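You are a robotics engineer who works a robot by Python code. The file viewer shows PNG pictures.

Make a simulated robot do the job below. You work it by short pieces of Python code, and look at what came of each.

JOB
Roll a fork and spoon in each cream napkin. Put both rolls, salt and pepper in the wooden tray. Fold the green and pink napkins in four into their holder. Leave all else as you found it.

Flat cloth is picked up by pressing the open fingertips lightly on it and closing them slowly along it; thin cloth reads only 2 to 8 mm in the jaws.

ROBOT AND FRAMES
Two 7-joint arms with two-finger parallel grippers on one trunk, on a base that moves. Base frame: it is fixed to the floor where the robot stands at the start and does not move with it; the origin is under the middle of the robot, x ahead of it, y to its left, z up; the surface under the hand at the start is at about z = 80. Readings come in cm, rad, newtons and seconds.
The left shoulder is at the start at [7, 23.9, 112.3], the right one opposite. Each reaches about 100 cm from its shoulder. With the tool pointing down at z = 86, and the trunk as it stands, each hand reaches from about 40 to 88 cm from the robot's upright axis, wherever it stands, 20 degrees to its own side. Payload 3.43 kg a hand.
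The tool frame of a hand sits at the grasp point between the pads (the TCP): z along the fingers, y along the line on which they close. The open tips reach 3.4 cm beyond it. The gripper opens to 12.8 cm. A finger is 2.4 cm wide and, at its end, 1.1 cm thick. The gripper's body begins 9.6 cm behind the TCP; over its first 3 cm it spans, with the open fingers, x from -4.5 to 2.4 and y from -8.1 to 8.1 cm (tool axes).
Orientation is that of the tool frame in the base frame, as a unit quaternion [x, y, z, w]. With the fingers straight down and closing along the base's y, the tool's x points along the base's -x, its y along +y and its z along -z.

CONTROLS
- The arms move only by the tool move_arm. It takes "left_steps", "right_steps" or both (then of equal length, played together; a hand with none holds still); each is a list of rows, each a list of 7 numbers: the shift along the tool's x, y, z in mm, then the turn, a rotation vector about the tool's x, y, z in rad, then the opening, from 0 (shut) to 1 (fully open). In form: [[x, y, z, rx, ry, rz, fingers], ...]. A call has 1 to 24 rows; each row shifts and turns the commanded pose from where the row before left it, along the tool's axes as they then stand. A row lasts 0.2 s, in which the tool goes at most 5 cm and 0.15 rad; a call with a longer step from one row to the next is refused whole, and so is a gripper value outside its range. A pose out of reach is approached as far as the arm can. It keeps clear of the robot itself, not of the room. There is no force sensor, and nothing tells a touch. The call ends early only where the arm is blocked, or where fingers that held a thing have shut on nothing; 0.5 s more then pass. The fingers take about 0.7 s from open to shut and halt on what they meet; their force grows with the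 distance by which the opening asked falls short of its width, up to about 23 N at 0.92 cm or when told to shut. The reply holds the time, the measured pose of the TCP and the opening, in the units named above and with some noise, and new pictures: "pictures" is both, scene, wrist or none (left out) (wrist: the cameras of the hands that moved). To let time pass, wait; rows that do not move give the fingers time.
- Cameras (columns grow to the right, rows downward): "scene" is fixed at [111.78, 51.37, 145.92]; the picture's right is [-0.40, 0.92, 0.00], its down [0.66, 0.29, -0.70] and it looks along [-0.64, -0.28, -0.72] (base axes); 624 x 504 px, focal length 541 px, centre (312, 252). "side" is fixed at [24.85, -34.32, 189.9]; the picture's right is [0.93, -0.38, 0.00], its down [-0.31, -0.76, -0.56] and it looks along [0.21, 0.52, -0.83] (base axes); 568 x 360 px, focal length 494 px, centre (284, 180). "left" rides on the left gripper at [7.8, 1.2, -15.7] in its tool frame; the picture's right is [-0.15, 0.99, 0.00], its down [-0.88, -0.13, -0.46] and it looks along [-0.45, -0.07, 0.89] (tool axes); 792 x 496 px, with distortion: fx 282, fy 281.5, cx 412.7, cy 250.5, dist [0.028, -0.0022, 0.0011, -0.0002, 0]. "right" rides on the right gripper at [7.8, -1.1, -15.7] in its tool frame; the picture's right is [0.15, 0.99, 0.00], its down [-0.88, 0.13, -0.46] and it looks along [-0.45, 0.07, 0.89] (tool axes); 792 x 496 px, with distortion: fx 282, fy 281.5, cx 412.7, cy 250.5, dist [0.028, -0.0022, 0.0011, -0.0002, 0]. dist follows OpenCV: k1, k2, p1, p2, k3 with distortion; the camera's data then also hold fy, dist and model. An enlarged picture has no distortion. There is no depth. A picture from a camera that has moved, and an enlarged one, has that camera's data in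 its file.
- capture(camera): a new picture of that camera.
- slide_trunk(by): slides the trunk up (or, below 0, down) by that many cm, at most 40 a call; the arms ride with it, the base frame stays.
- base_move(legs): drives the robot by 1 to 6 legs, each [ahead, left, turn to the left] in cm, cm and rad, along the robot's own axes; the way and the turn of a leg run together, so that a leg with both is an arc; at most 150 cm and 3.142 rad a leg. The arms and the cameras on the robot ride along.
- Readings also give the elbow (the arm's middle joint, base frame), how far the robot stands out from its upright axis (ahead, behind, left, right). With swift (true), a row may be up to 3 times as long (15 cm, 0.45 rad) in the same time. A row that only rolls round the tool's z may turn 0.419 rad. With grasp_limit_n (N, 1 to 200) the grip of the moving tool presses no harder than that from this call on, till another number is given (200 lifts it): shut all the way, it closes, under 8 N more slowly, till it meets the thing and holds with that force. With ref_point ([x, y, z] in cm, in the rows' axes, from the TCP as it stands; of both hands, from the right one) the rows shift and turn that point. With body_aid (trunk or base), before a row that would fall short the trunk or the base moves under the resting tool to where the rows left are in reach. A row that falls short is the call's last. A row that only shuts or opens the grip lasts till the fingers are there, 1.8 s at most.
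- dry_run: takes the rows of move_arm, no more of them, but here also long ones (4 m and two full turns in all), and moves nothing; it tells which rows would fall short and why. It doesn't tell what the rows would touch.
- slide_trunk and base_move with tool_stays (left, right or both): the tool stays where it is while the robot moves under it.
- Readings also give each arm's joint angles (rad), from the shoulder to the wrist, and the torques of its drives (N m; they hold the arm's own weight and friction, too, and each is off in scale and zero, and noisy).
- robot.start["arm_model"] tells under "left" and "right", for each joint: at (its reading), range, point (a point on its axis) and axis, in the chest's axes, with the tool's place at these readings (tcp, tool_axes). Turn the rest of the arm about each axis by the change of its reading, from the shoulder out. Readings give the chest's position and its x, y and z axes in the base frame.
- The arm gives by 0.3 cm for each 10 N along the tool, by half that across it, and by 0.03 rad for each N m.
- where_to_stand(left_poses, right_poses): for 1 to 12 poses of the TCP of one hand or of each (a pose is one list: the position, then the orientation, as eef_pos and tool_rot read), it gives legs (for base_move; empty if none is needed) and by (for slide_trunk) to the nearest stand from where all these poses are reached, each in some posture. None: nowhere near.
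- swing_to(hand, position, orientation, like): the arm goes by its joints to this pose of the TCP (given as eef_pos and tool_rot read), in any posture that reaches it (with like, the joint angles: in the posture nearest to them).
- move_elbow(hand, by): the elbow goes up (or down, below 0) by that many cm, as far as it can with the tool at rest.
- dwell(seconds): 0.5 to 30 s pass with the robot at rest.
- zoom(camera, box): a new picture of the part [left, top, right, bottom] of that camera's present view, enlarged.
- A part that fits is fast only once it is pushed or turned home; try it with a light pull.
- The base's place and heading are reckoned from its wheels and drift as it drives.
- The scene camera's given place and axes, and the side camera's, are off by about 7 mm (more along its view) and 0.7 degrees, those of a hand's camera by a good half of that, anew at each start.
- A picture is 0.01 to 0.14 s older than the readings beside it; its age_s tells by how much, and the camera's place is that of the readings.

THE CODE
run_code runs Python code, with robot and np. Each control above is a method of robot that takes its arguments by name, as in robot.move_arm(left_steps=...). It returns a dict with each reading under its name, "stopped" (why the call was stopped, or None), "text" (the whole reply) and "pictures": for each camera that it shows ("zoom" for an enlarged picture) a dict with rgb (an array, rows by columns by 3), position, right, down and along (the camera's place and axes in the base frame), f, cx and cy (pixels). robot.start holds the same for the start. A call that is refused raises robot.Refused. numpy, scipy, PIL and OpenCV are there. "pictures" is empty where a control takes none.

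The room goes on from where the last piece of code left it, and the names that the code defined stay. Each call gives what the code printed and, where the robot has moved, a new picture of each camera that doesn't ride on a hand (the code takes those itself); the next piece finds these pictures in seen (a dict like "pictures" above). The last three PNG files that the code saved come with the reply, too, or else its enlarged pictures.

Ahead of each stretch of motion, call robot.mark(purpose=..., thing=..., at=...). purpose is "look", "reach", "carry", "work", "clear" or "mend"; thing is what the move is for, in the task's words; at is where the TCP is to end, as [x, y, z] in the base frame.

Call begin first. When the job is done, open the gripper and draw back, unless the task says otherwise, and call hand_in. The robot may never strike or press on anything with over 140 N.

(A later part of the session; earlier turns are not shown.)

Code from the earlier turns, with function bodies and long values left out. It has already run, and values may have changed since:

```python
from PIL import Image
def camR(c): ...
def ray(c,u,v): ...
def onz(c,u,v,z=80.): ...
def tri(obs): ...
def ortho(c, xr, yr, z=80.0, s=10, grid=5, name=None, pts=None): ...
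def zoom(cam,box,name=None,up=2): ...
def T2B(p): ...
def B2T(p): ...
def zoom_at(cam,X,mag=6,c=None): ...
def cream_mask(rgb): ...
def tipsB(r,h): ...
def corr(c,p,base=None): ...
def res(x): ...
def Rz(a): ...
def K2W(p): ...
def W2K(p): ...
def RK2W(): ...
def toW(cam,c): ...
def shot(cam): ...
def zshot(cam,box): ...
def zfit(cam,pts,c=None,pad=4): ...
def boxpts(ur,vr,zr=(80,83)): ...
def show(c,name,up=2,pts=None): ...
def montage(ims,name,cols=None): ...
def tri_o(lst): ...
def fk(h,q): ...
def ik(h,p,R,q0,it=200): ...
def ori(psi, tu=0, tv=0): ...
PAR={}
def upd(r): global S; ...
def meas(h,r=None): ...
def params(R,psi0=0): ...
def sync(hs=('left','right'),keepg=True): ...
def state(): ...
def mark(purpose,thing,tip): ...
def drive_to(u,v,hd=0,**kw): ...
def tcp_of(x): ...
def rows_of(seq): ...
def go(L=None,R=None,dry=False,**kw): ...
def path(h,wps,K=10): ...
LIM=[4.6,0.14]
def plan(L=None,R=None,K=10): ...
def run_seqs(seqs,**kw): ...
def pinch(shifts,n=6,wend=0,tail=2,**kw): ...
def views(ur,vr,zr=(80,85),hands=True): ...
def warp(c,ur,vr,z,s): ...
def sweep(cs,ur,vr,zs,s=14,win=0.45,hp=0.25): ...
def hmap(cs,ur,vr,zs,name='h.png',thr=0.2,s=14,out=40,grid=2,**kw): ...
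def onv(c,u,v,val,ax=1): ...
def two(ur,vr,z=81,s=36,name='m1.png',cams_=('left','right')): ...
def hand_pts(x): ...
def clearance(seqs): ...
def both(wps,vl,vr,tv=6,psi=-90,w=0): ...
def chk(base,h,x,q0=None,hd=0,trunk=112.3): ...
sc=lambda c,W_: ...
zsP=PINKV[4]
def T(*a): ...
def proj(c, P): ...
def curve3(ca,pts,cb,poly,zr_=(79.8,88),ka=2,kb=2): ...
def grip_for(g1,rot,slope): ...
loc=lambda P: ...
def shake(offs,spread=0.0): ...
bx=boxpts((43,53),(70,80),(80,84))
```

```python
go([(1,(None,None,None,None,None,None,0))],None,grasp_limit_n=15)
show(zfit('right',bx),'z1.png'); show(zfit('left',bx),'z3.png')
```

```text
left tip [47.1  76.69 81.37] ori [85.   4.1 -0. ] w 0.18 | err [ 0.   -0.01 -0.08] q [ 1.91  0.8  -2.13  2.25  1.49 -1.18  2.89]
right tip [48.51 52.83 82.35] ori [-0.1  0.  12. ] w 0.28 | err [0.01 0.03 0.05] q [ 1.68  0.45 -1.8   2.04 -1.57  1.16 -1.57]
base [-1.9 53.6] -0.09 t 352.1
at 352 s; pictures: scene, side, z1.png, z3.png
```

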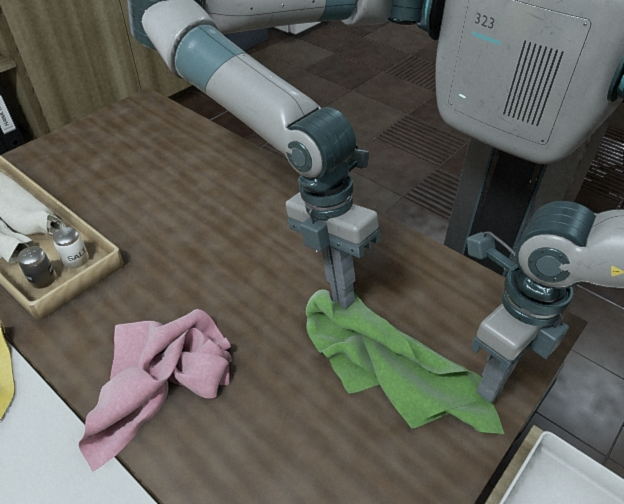

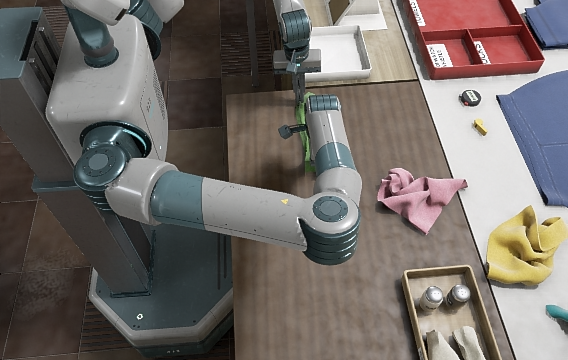

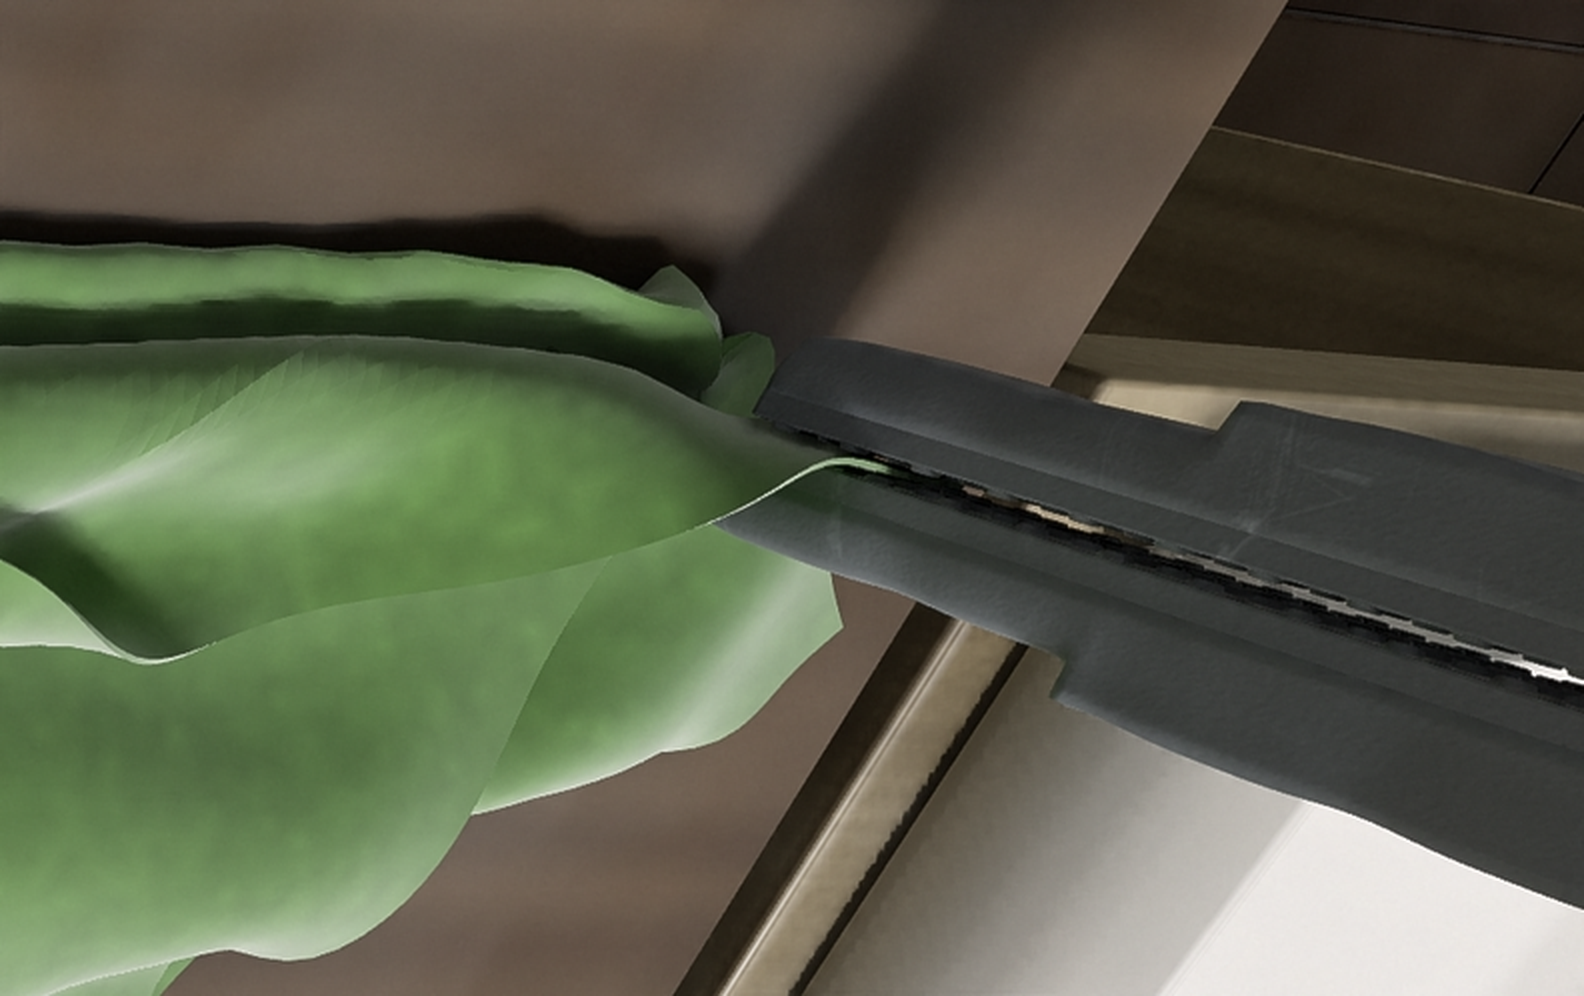

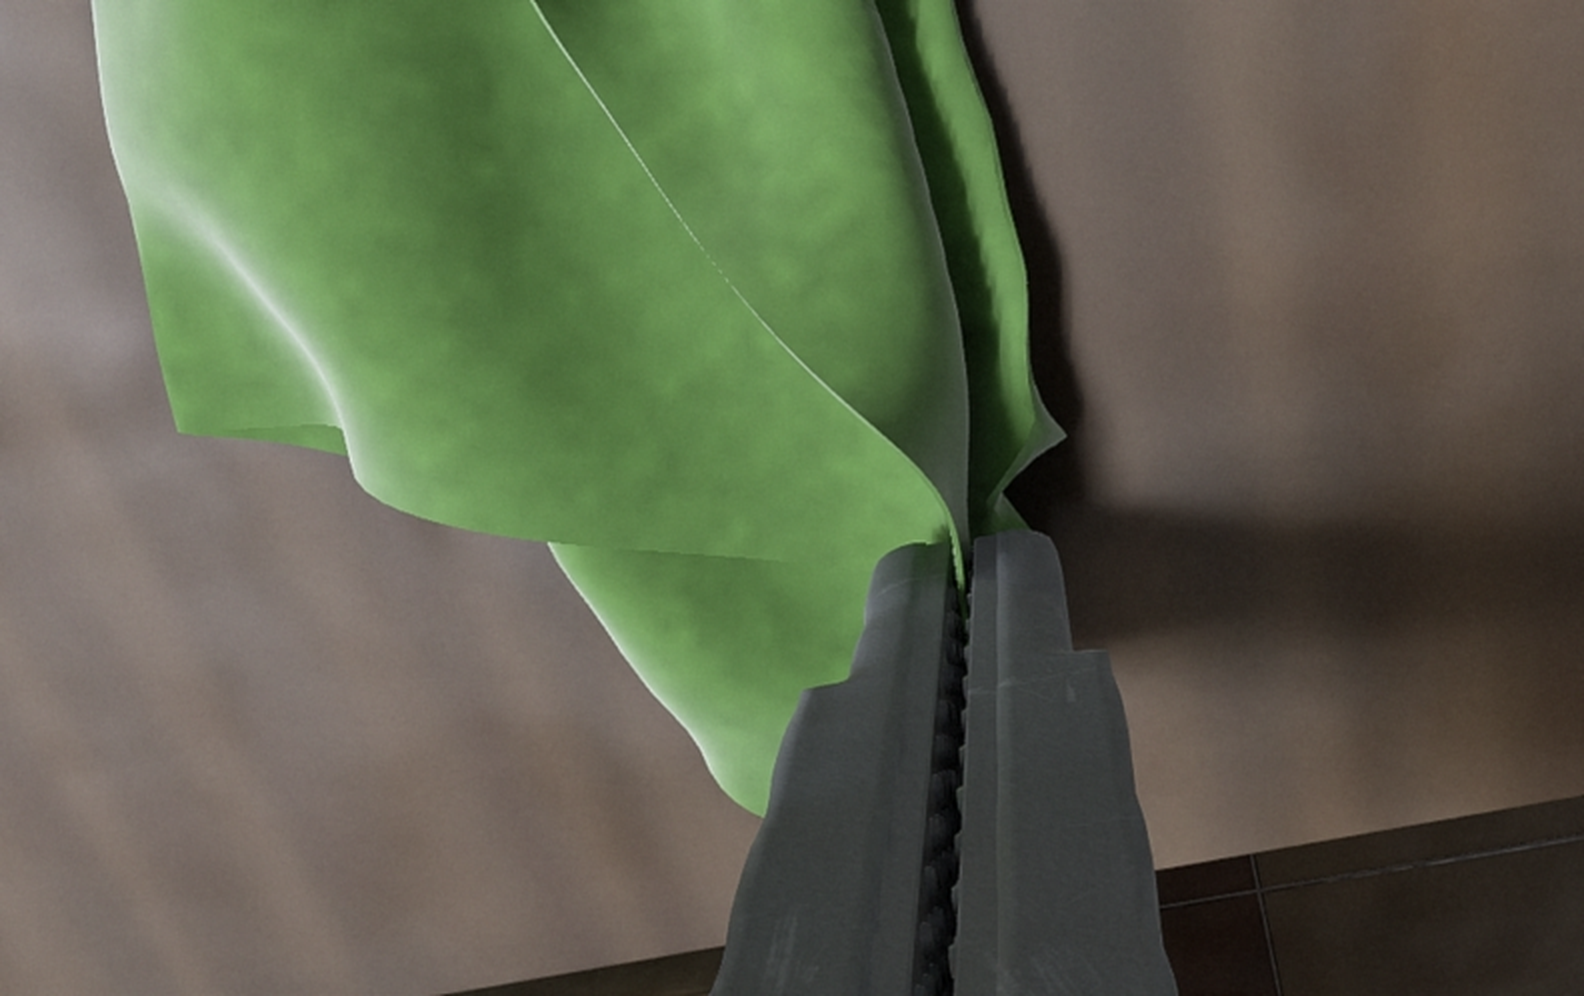

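```python
mark('work','green napkin (spread it between the hands)',(54,76.8,114))
L=[(5,(58,76.8,94,87,2,0,0)),(6,(54,76.8,114,88,0,0,0))]
R=[(5,(59,52.4,94.5,0,0,12,0)),(6,(55,51.8,114,0,-8,12,0))]
go(L,R)
zs2=zfit('scene',boxpts((46,62),(46,80),(82,118))); show(zs2,'z2.png')
c=shot('right'); cl=shot('left'); show(c,'r.png'); show(cl,'l.png')
```

```text
left tip [ 53.95  76.9  113.95] ori [88.2  0.  -0.2] w 0.18 | err [-0.05  0.1  -0.05] q [ 2.32  0.68 -1.89  1.68  2.15 -1.68  2.49]
right tip [ 55.    51.83 114.05] ori [-0.  -7.9 11.9] w 0.28 | err [0.   0.03 0.05] q [ 2.04  0.36 -1.54  1.43 -0.94  1.68 -1.98]
base [-1.9 53.6] -0.09 t 355.6
at 358 s; pictures: scene, side, z2.png, r.png, l.png
```

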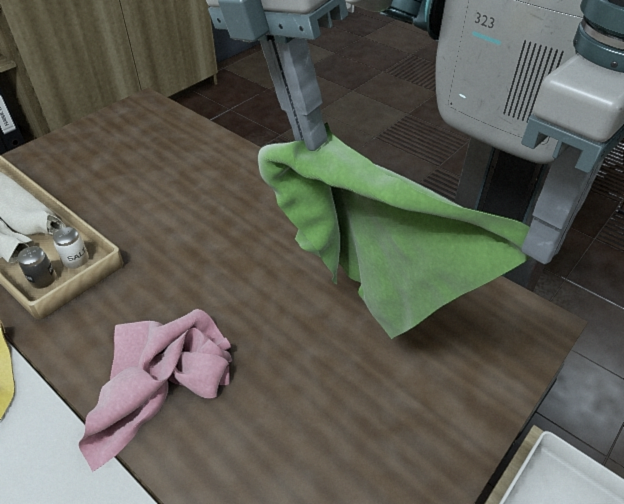

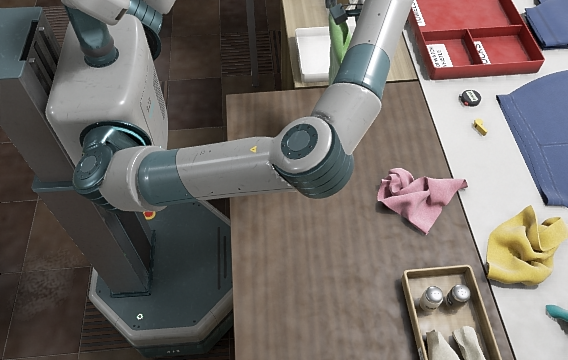

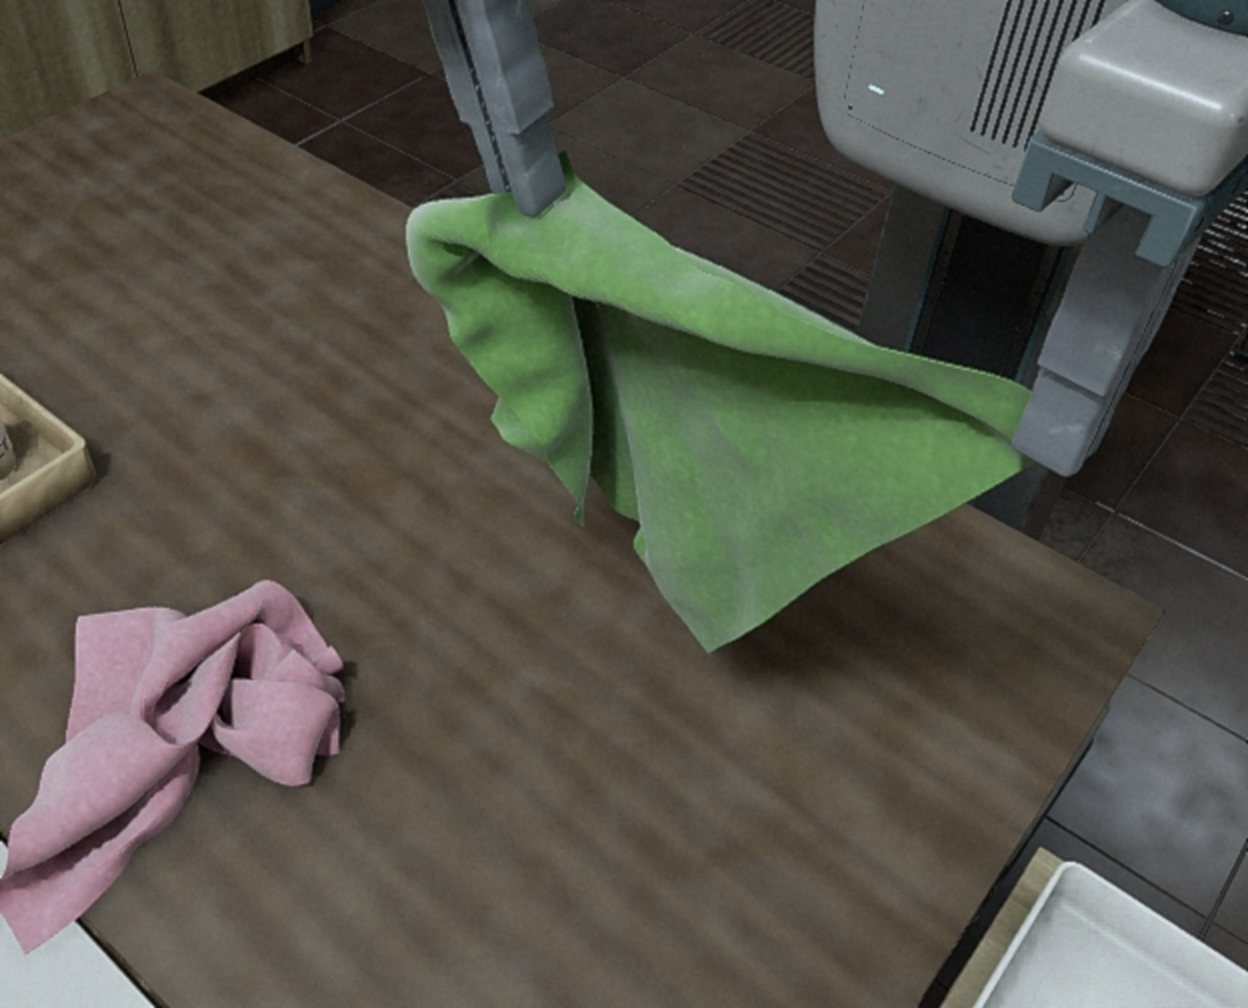

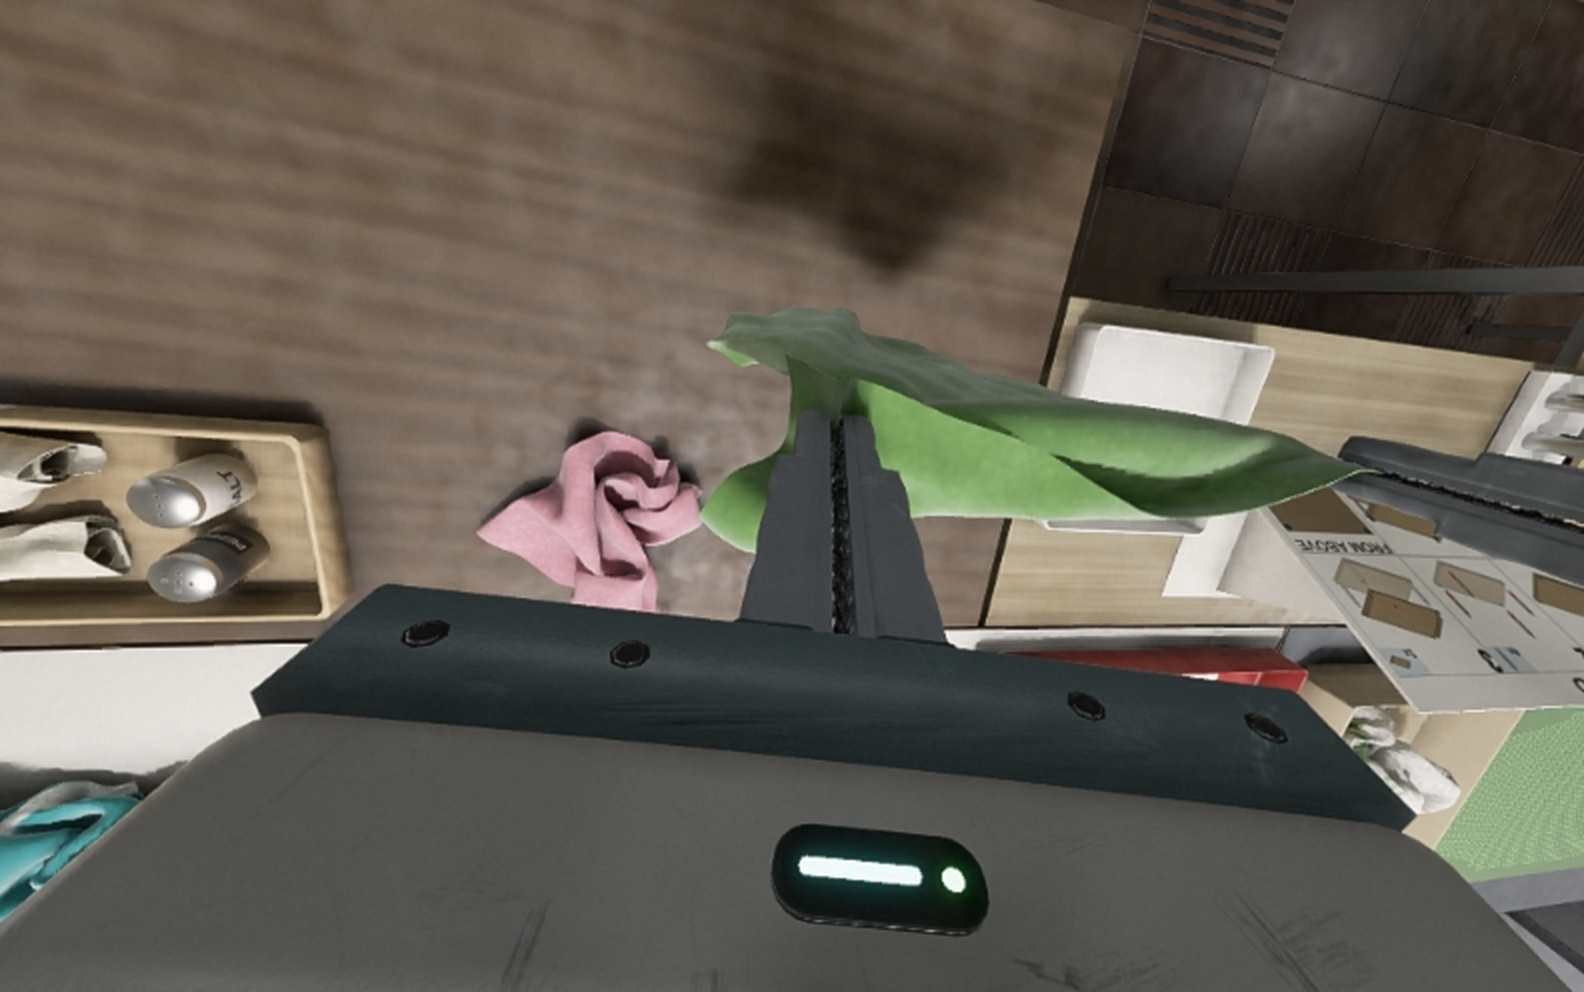

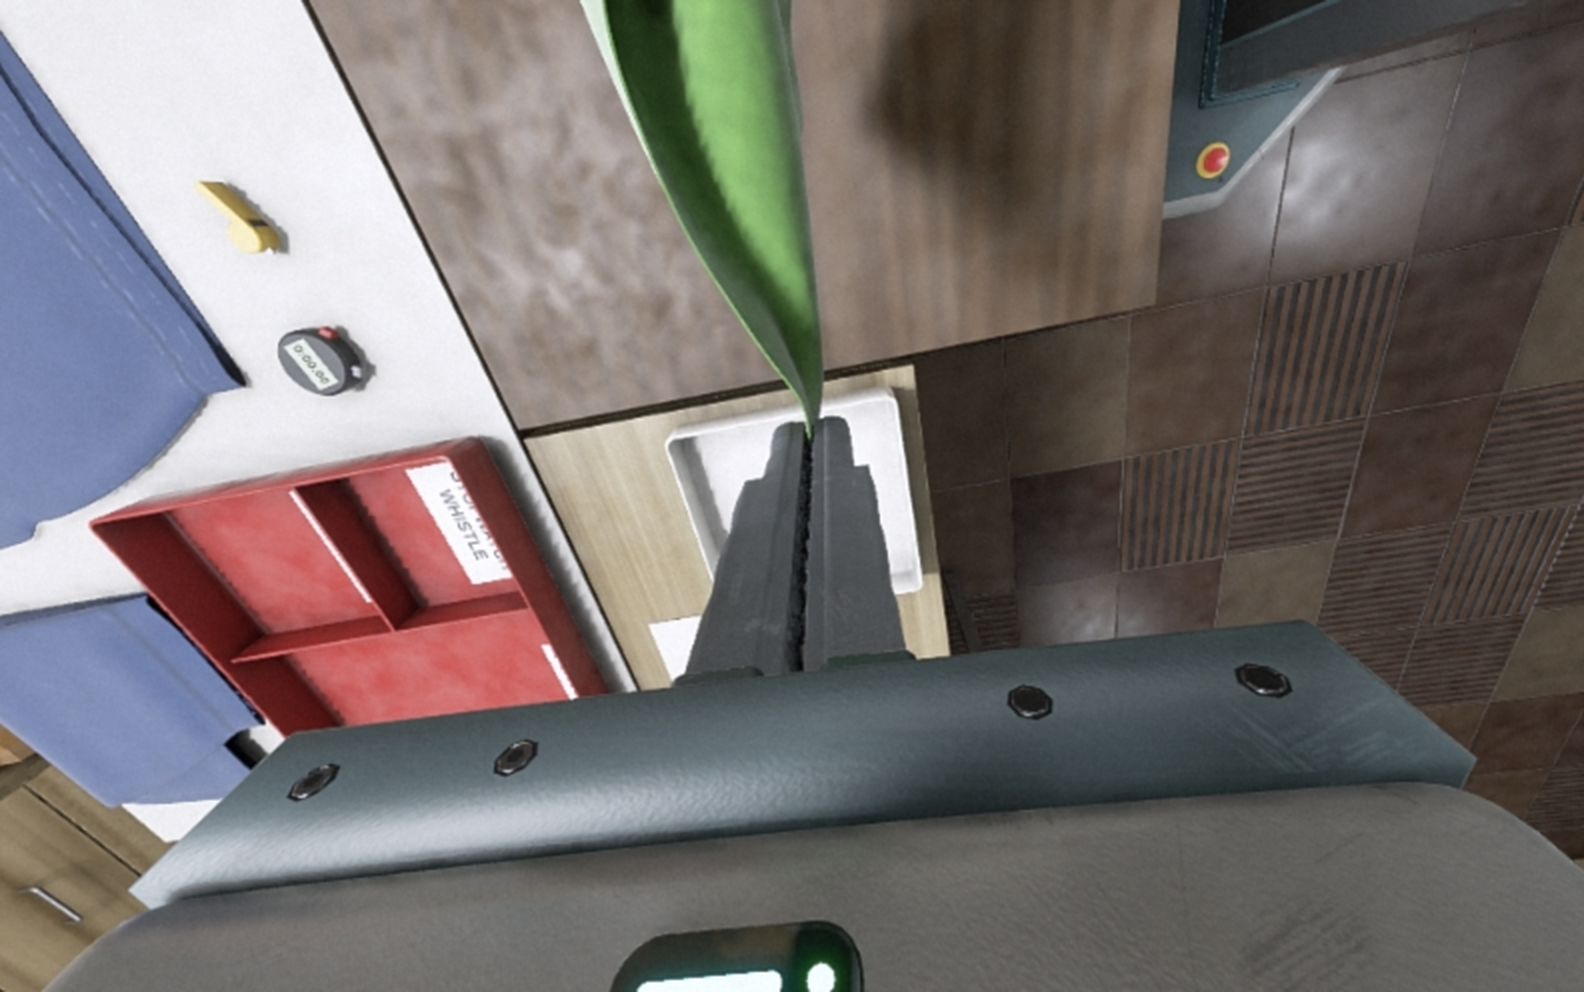

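```python
bx2=boxpts((46,62),(44,72),(82,112))
zr=zfit('right',bx2); show(zr,'z1.png')
zd=zfit('side',boxpts((46,62),(44,80),(82,116))); show(zd,'z2.png')
zs3=zfit('scene',boxpts((48,60),(46,66),(84,106))); show(zs3,'z3.png')
for z in (84,86,88,90,92,94): print(z,onz(zs2,710/2,650/2,z).round(1),onz(zs2,582/2,520/2,z).round(1))
```

```text
84 [50.4 62.7 84. ] [47.5 50.2 84. ]
86 [51.7 63.4 86. ] [48.9 51.2 86. ]
88 [53.  64.1 88. ] [50.2 52.3 88. ]
90 [54.3 64.7 90. ] [51.6 53.3 90. ]
92 [55.6 65.4 92. ] [53.  54.4 92. ]
94 [56.9 66.  94. ] [54.4 55.4 94. ]
at 358 s; pictures: z1.png, z2.png, z3.png
```

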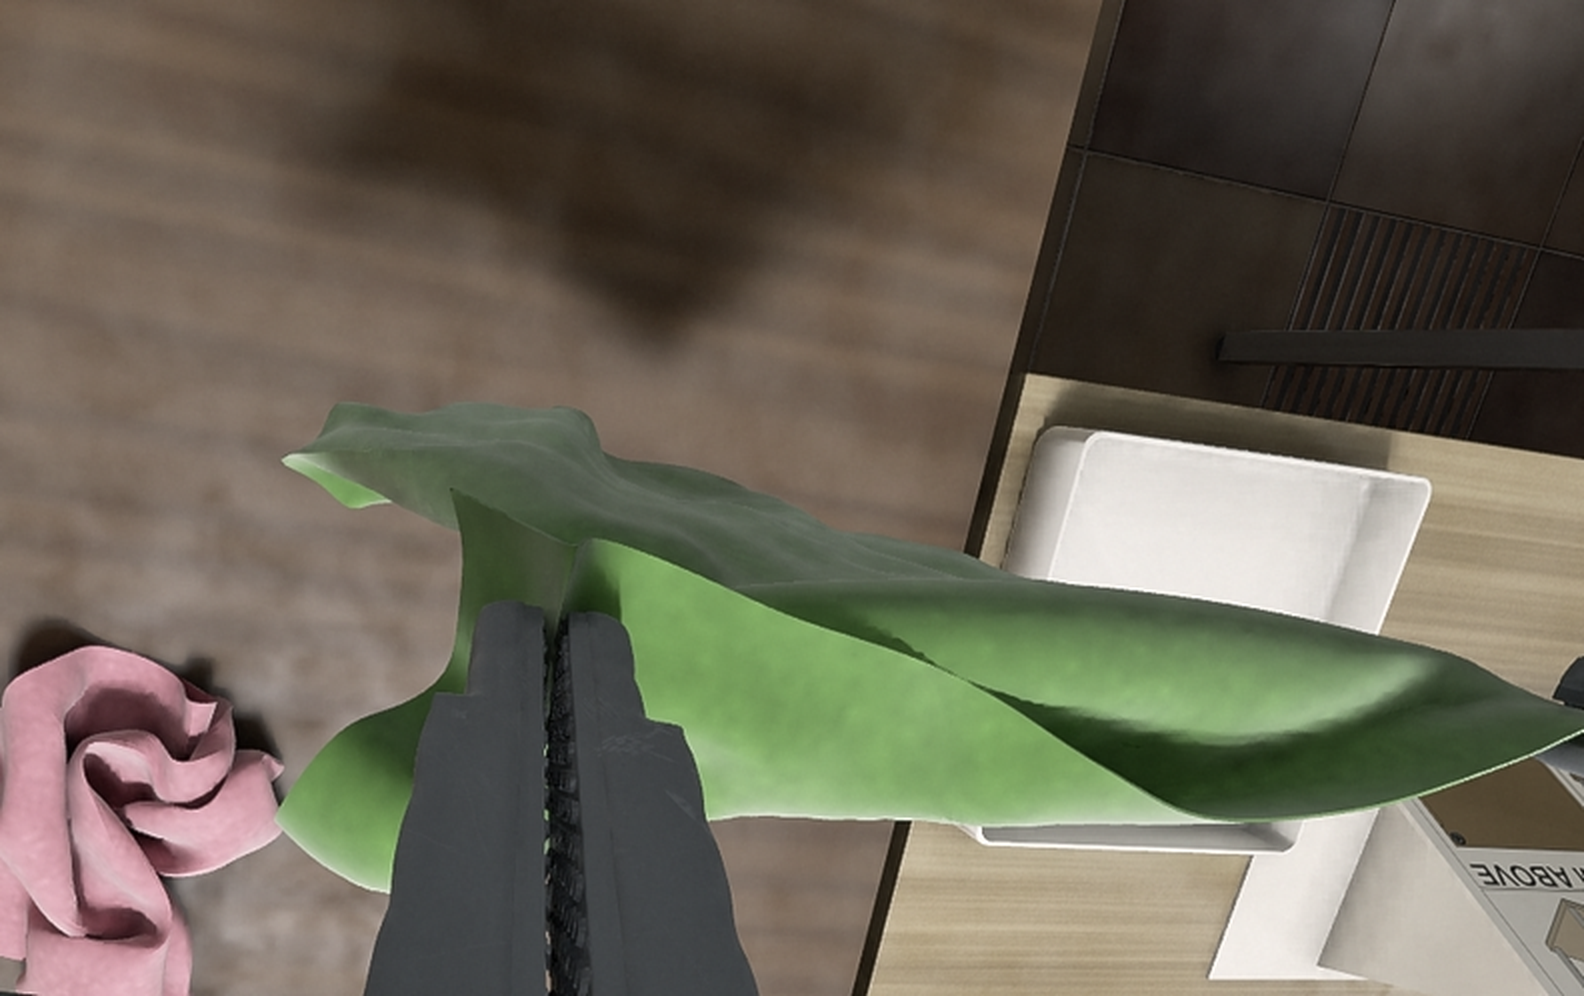

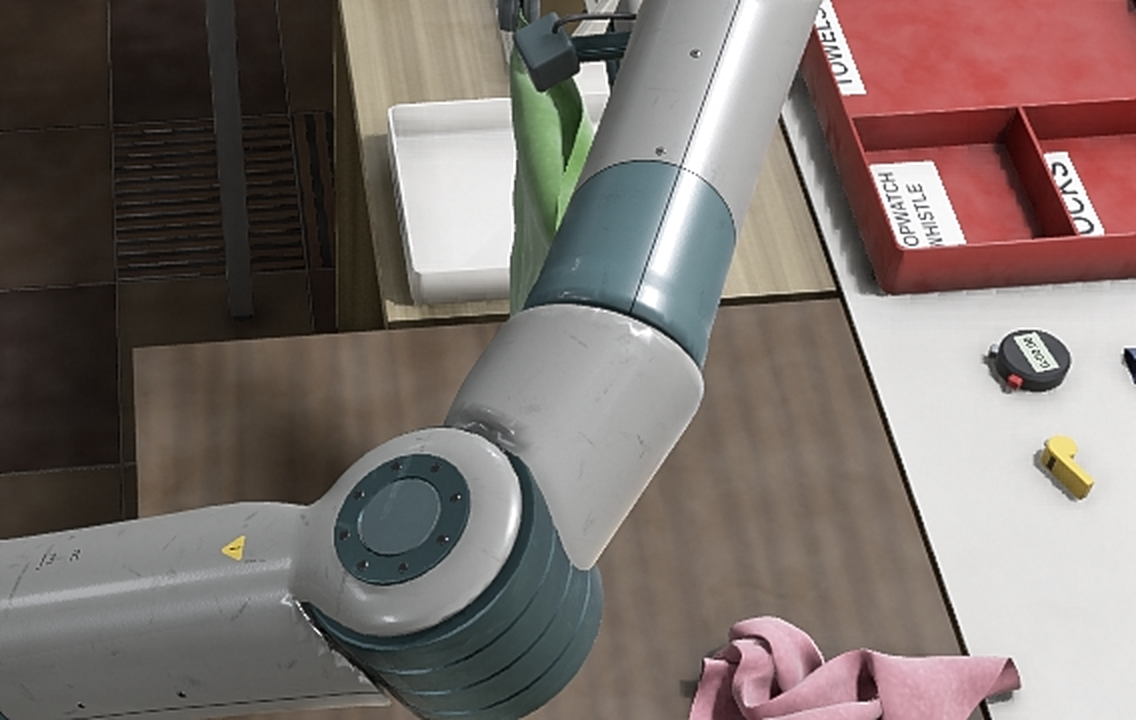

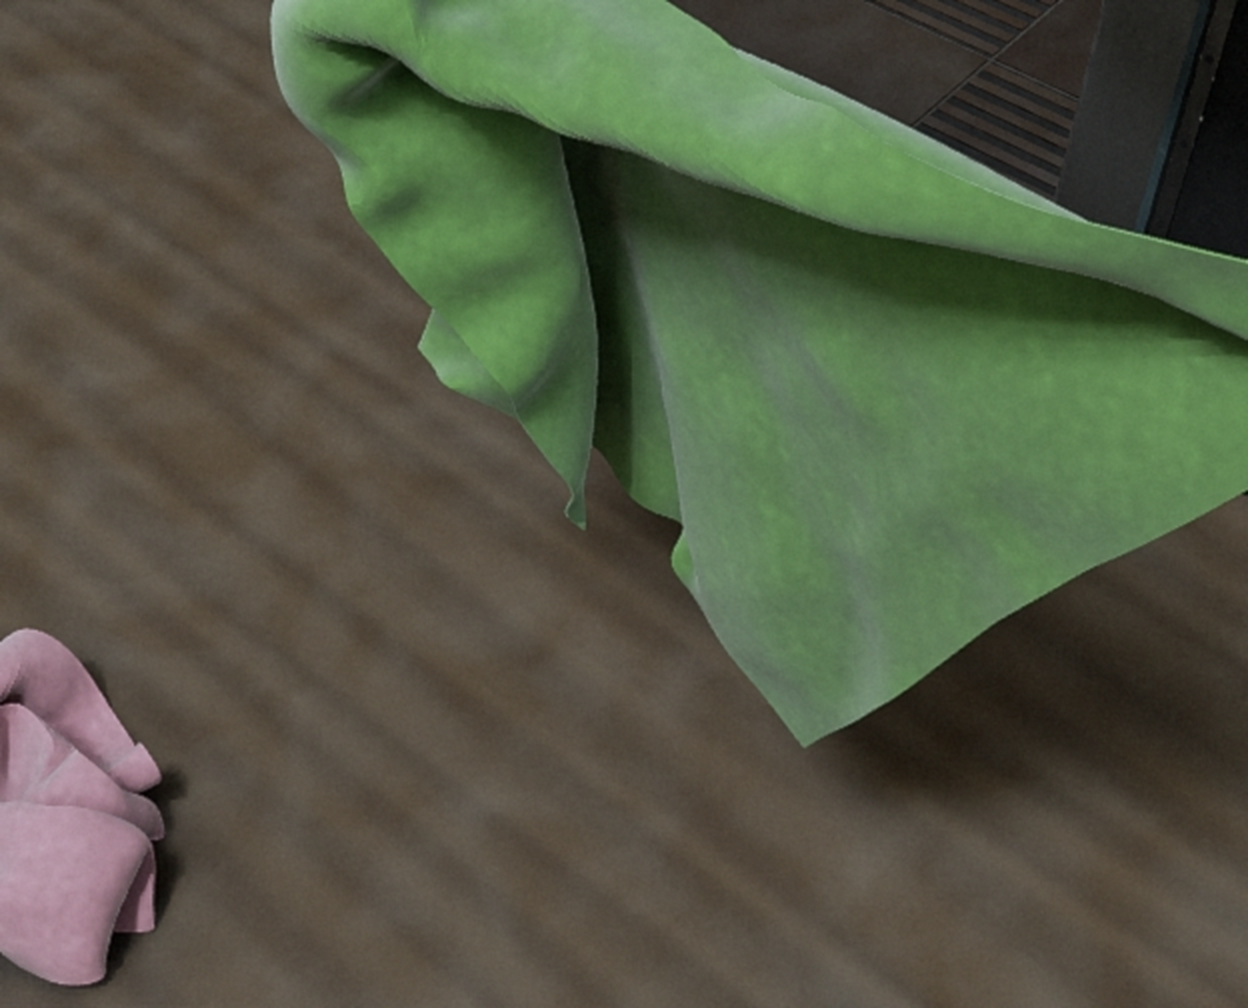

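```python
mark('work','green napkin (lay it out flat)',(31,75,81))
drive_to(-14,53.6)
PAR['left'][6]=0; PAR['right'][6]=0
state()
c=shot('right')
# drift check: table's far-left corner of the holder and pink corner
show(c,'r.png')
ortho(c,(55,95),(20,60),z=80.3,s=22,grid=2,name='o1.png',pts=[(88.4,45.35)])
ortho(zsP,(55,95),(20,60),z=80.3,s=22,grid=2,name='o2.png',pts=[(88.4,45.35)])
```

```text
leg [-1.2077e+01 -4.8000e-02  2.0000e-03]
left tip [ 41.68  76.71 113.97] ori [88.2  0.  -0.2] w 0.18 | err [0. 0. 0.] q [ 2.32  0.68 -1.89  1.68  2.15 -1.68  2.49]
right tip [ 42.78  51.7  114.06] ori [-0.  -7.9 11.9] w 0.28 | err [0. 0. 0.] q [ 2.04  0.36 -1.54  1.44 -0.94  1.68 -1.98]
base [-14.2  53.9] -0.38 t 360.2
at 361 s; pictures: scene, side, r.png, o1.png, o2.png
```

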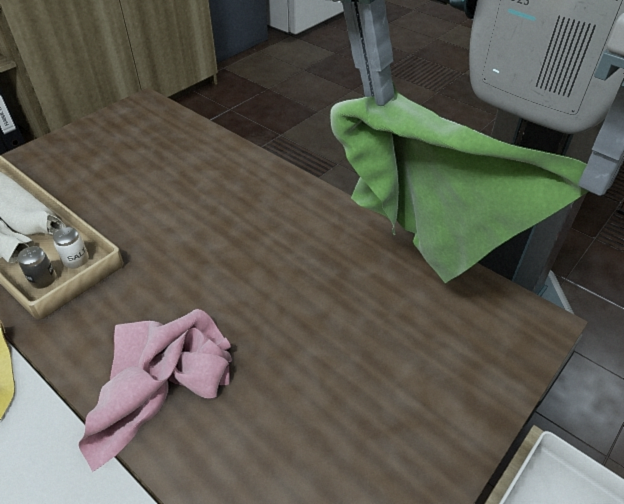

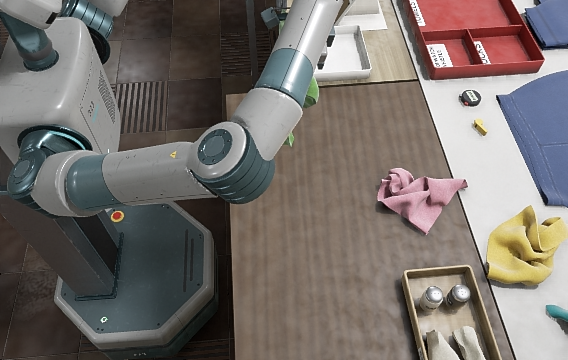

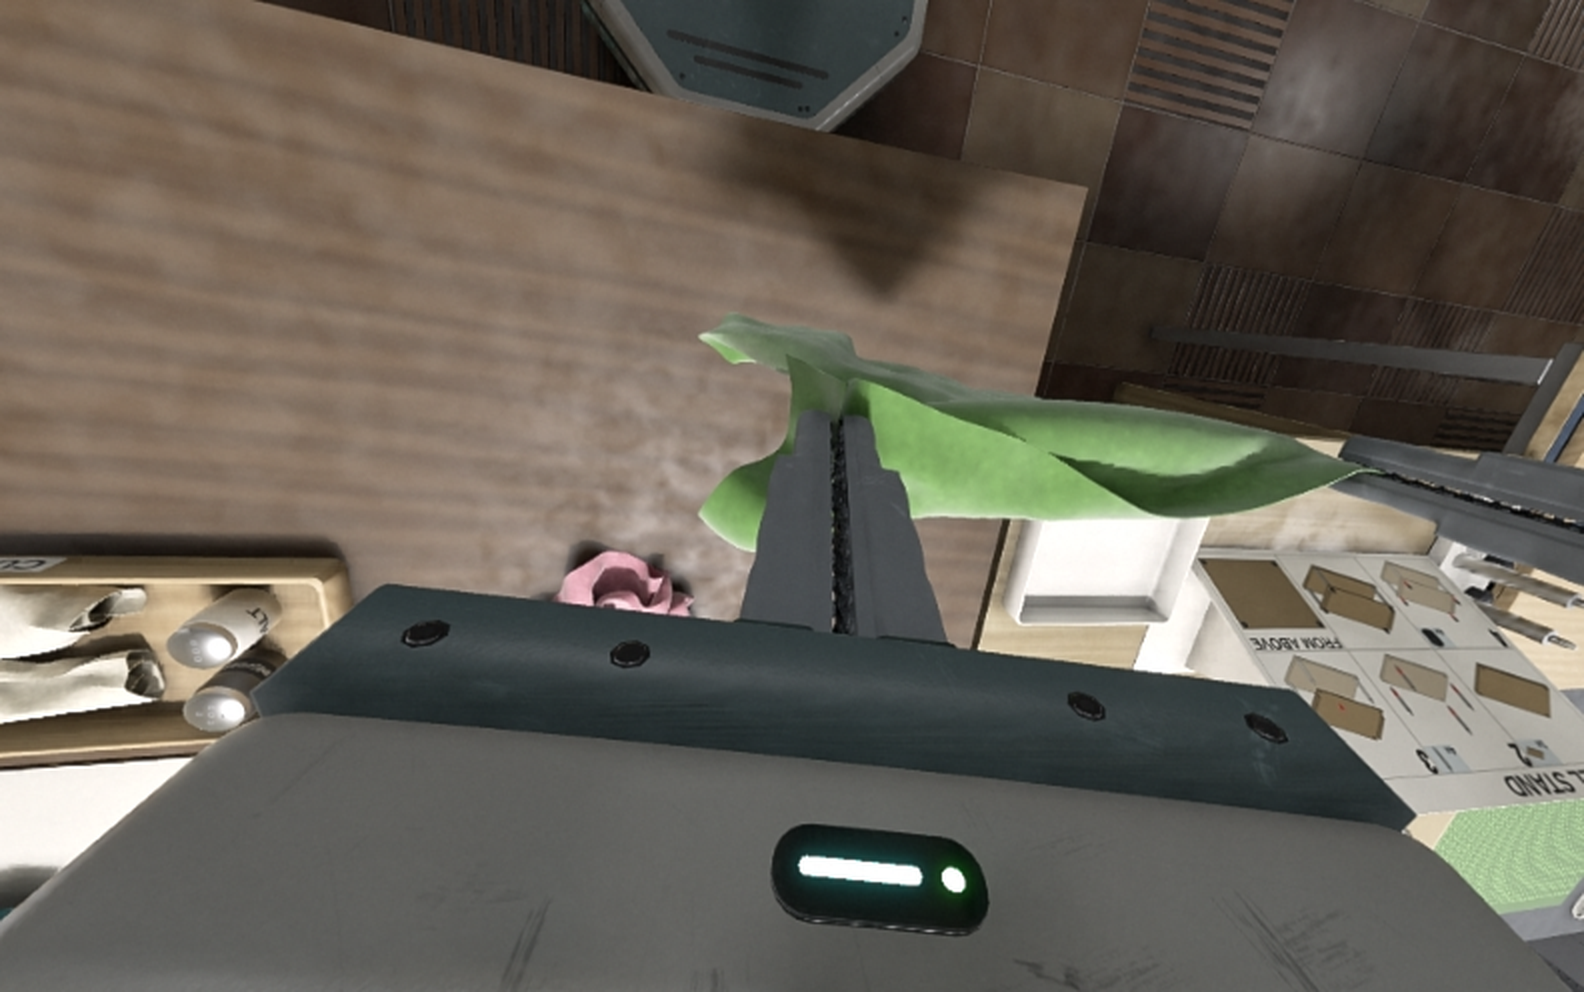

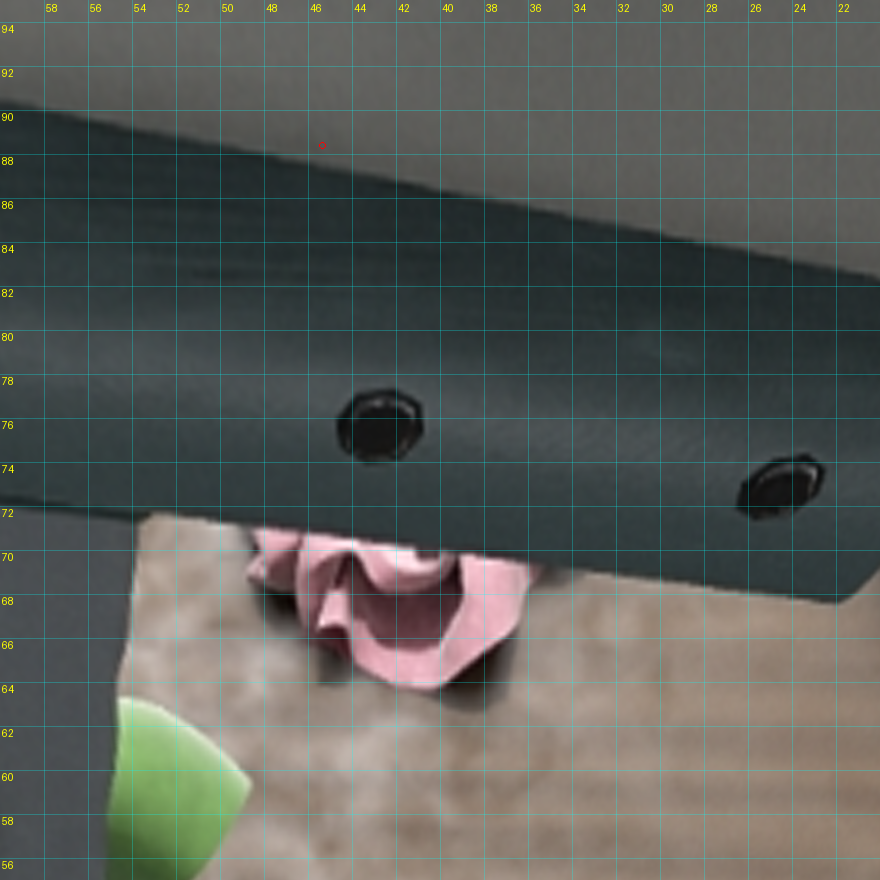

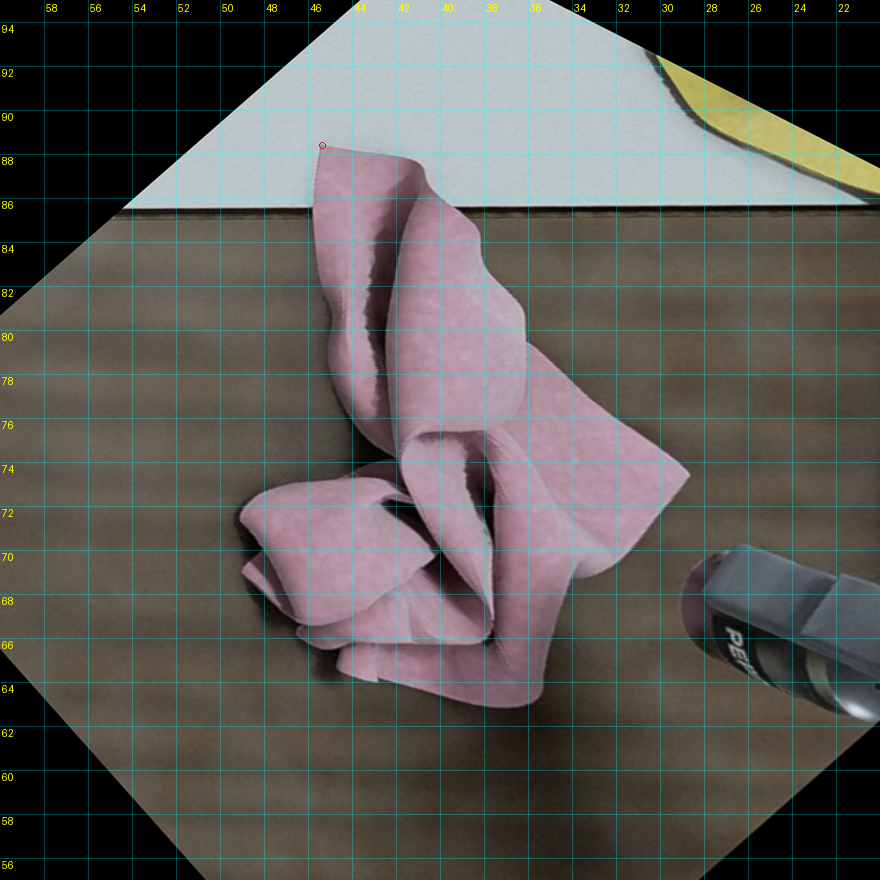

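```python
cs=shot('scene'); show(cs,'z1.png')
cd=shot('side'); show(cd,'z2.png')
cl=shot('left'); cr=shot('right')
montage([Image.fromarray(cl['rgb']),Image.fromarray(cr['rgb'])],'z3.png',1)
state()
```

```text
left tip [ 41.68  76.71 113.97] ori [88.2  0.  -0.2] w 0.18 | err [0. 0. 0.] q [ 2.32  0.68 -1.89  1.68  2.15 -1.68  2.49]
right tip [ 42.78  51.7  114.06] ori [-0.  -7.9 11.9] w 0.28 | err [0. 0. 0.] q [ 2.04  0.36 -1.54  1.44 -0.94  1.68 -1.98]
base [-14.2  53.9] -0.38 t 360.2
at 363 s; pictures: z1.png, z2.png, z3.png
```

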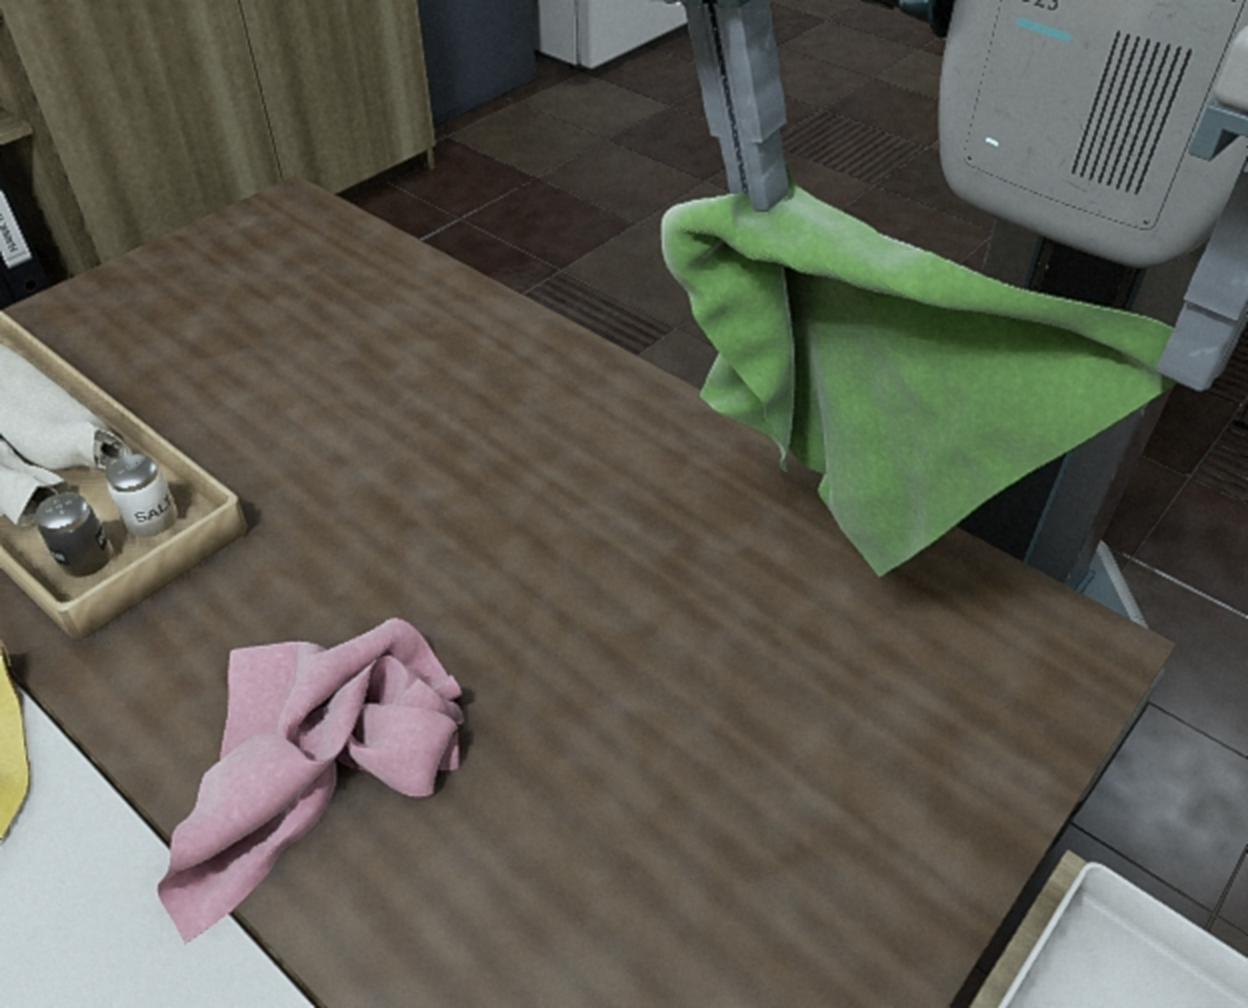

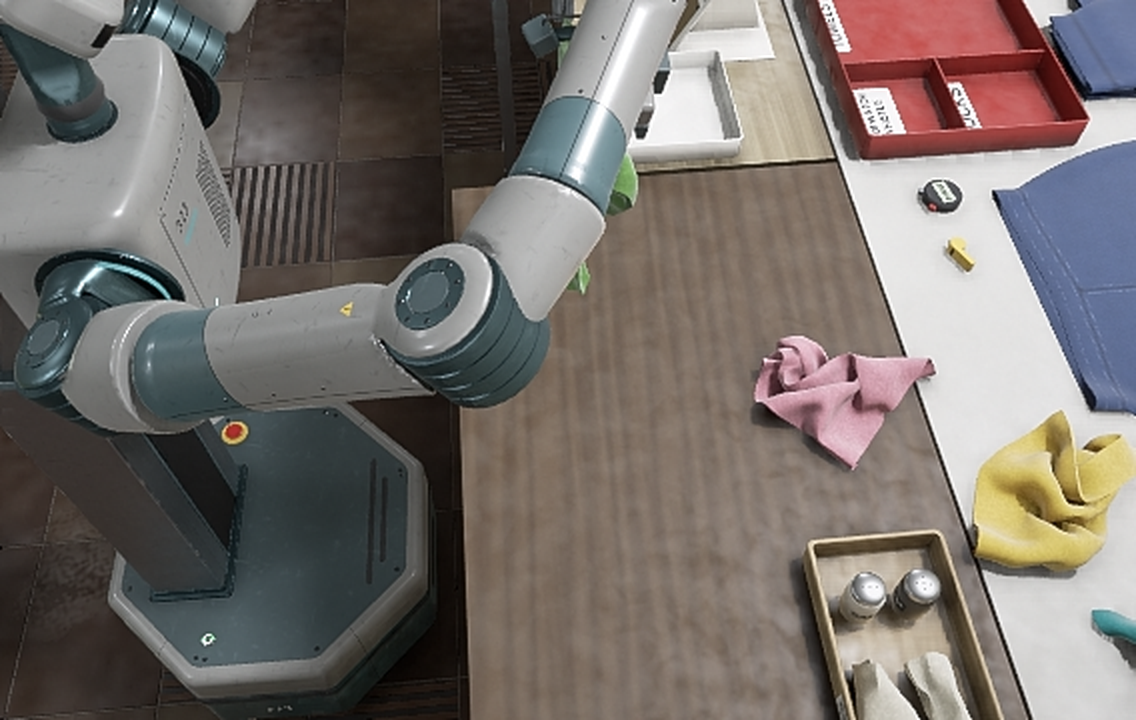

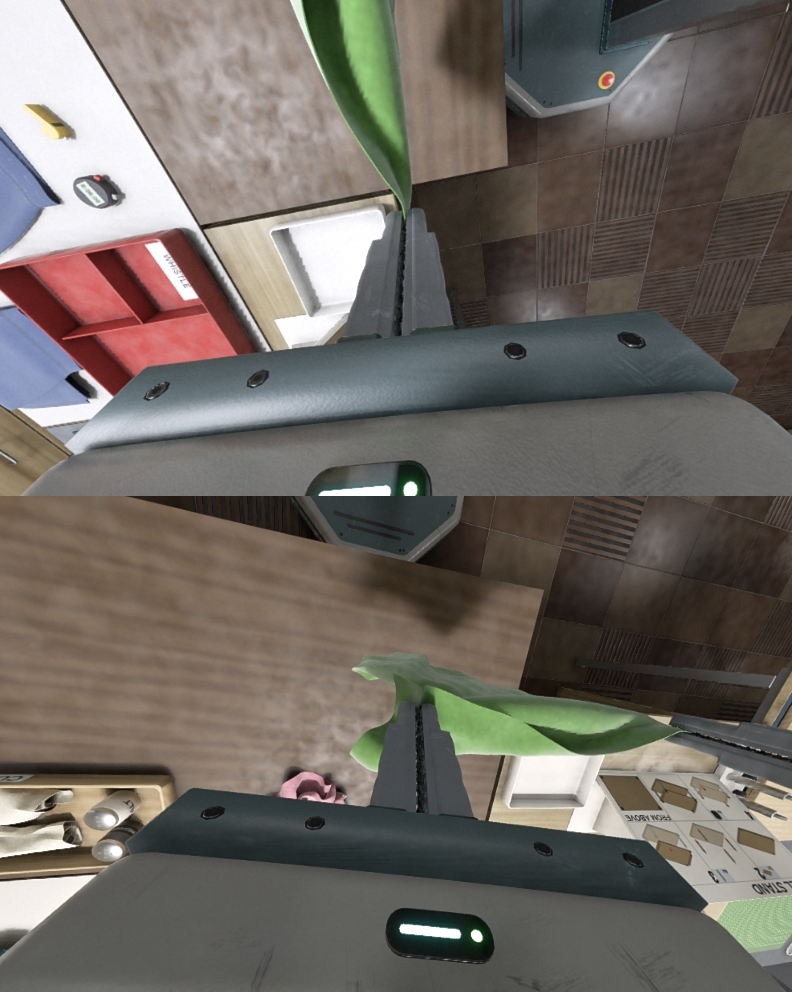

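```python
a=zshot('scene',[320,70,610,300]); show(a,'z1.png')
b=zshot('right',[300,120,720,300]); show(b,'z2.png',1.5)
c=zshot('left',[250,0,500,240]); show(c,'z3.png',1.5)
print(LIM)
```

```text
[4.6, 0.14]
at 363 s; pictures: z1.png, z2.png, z3.png
```

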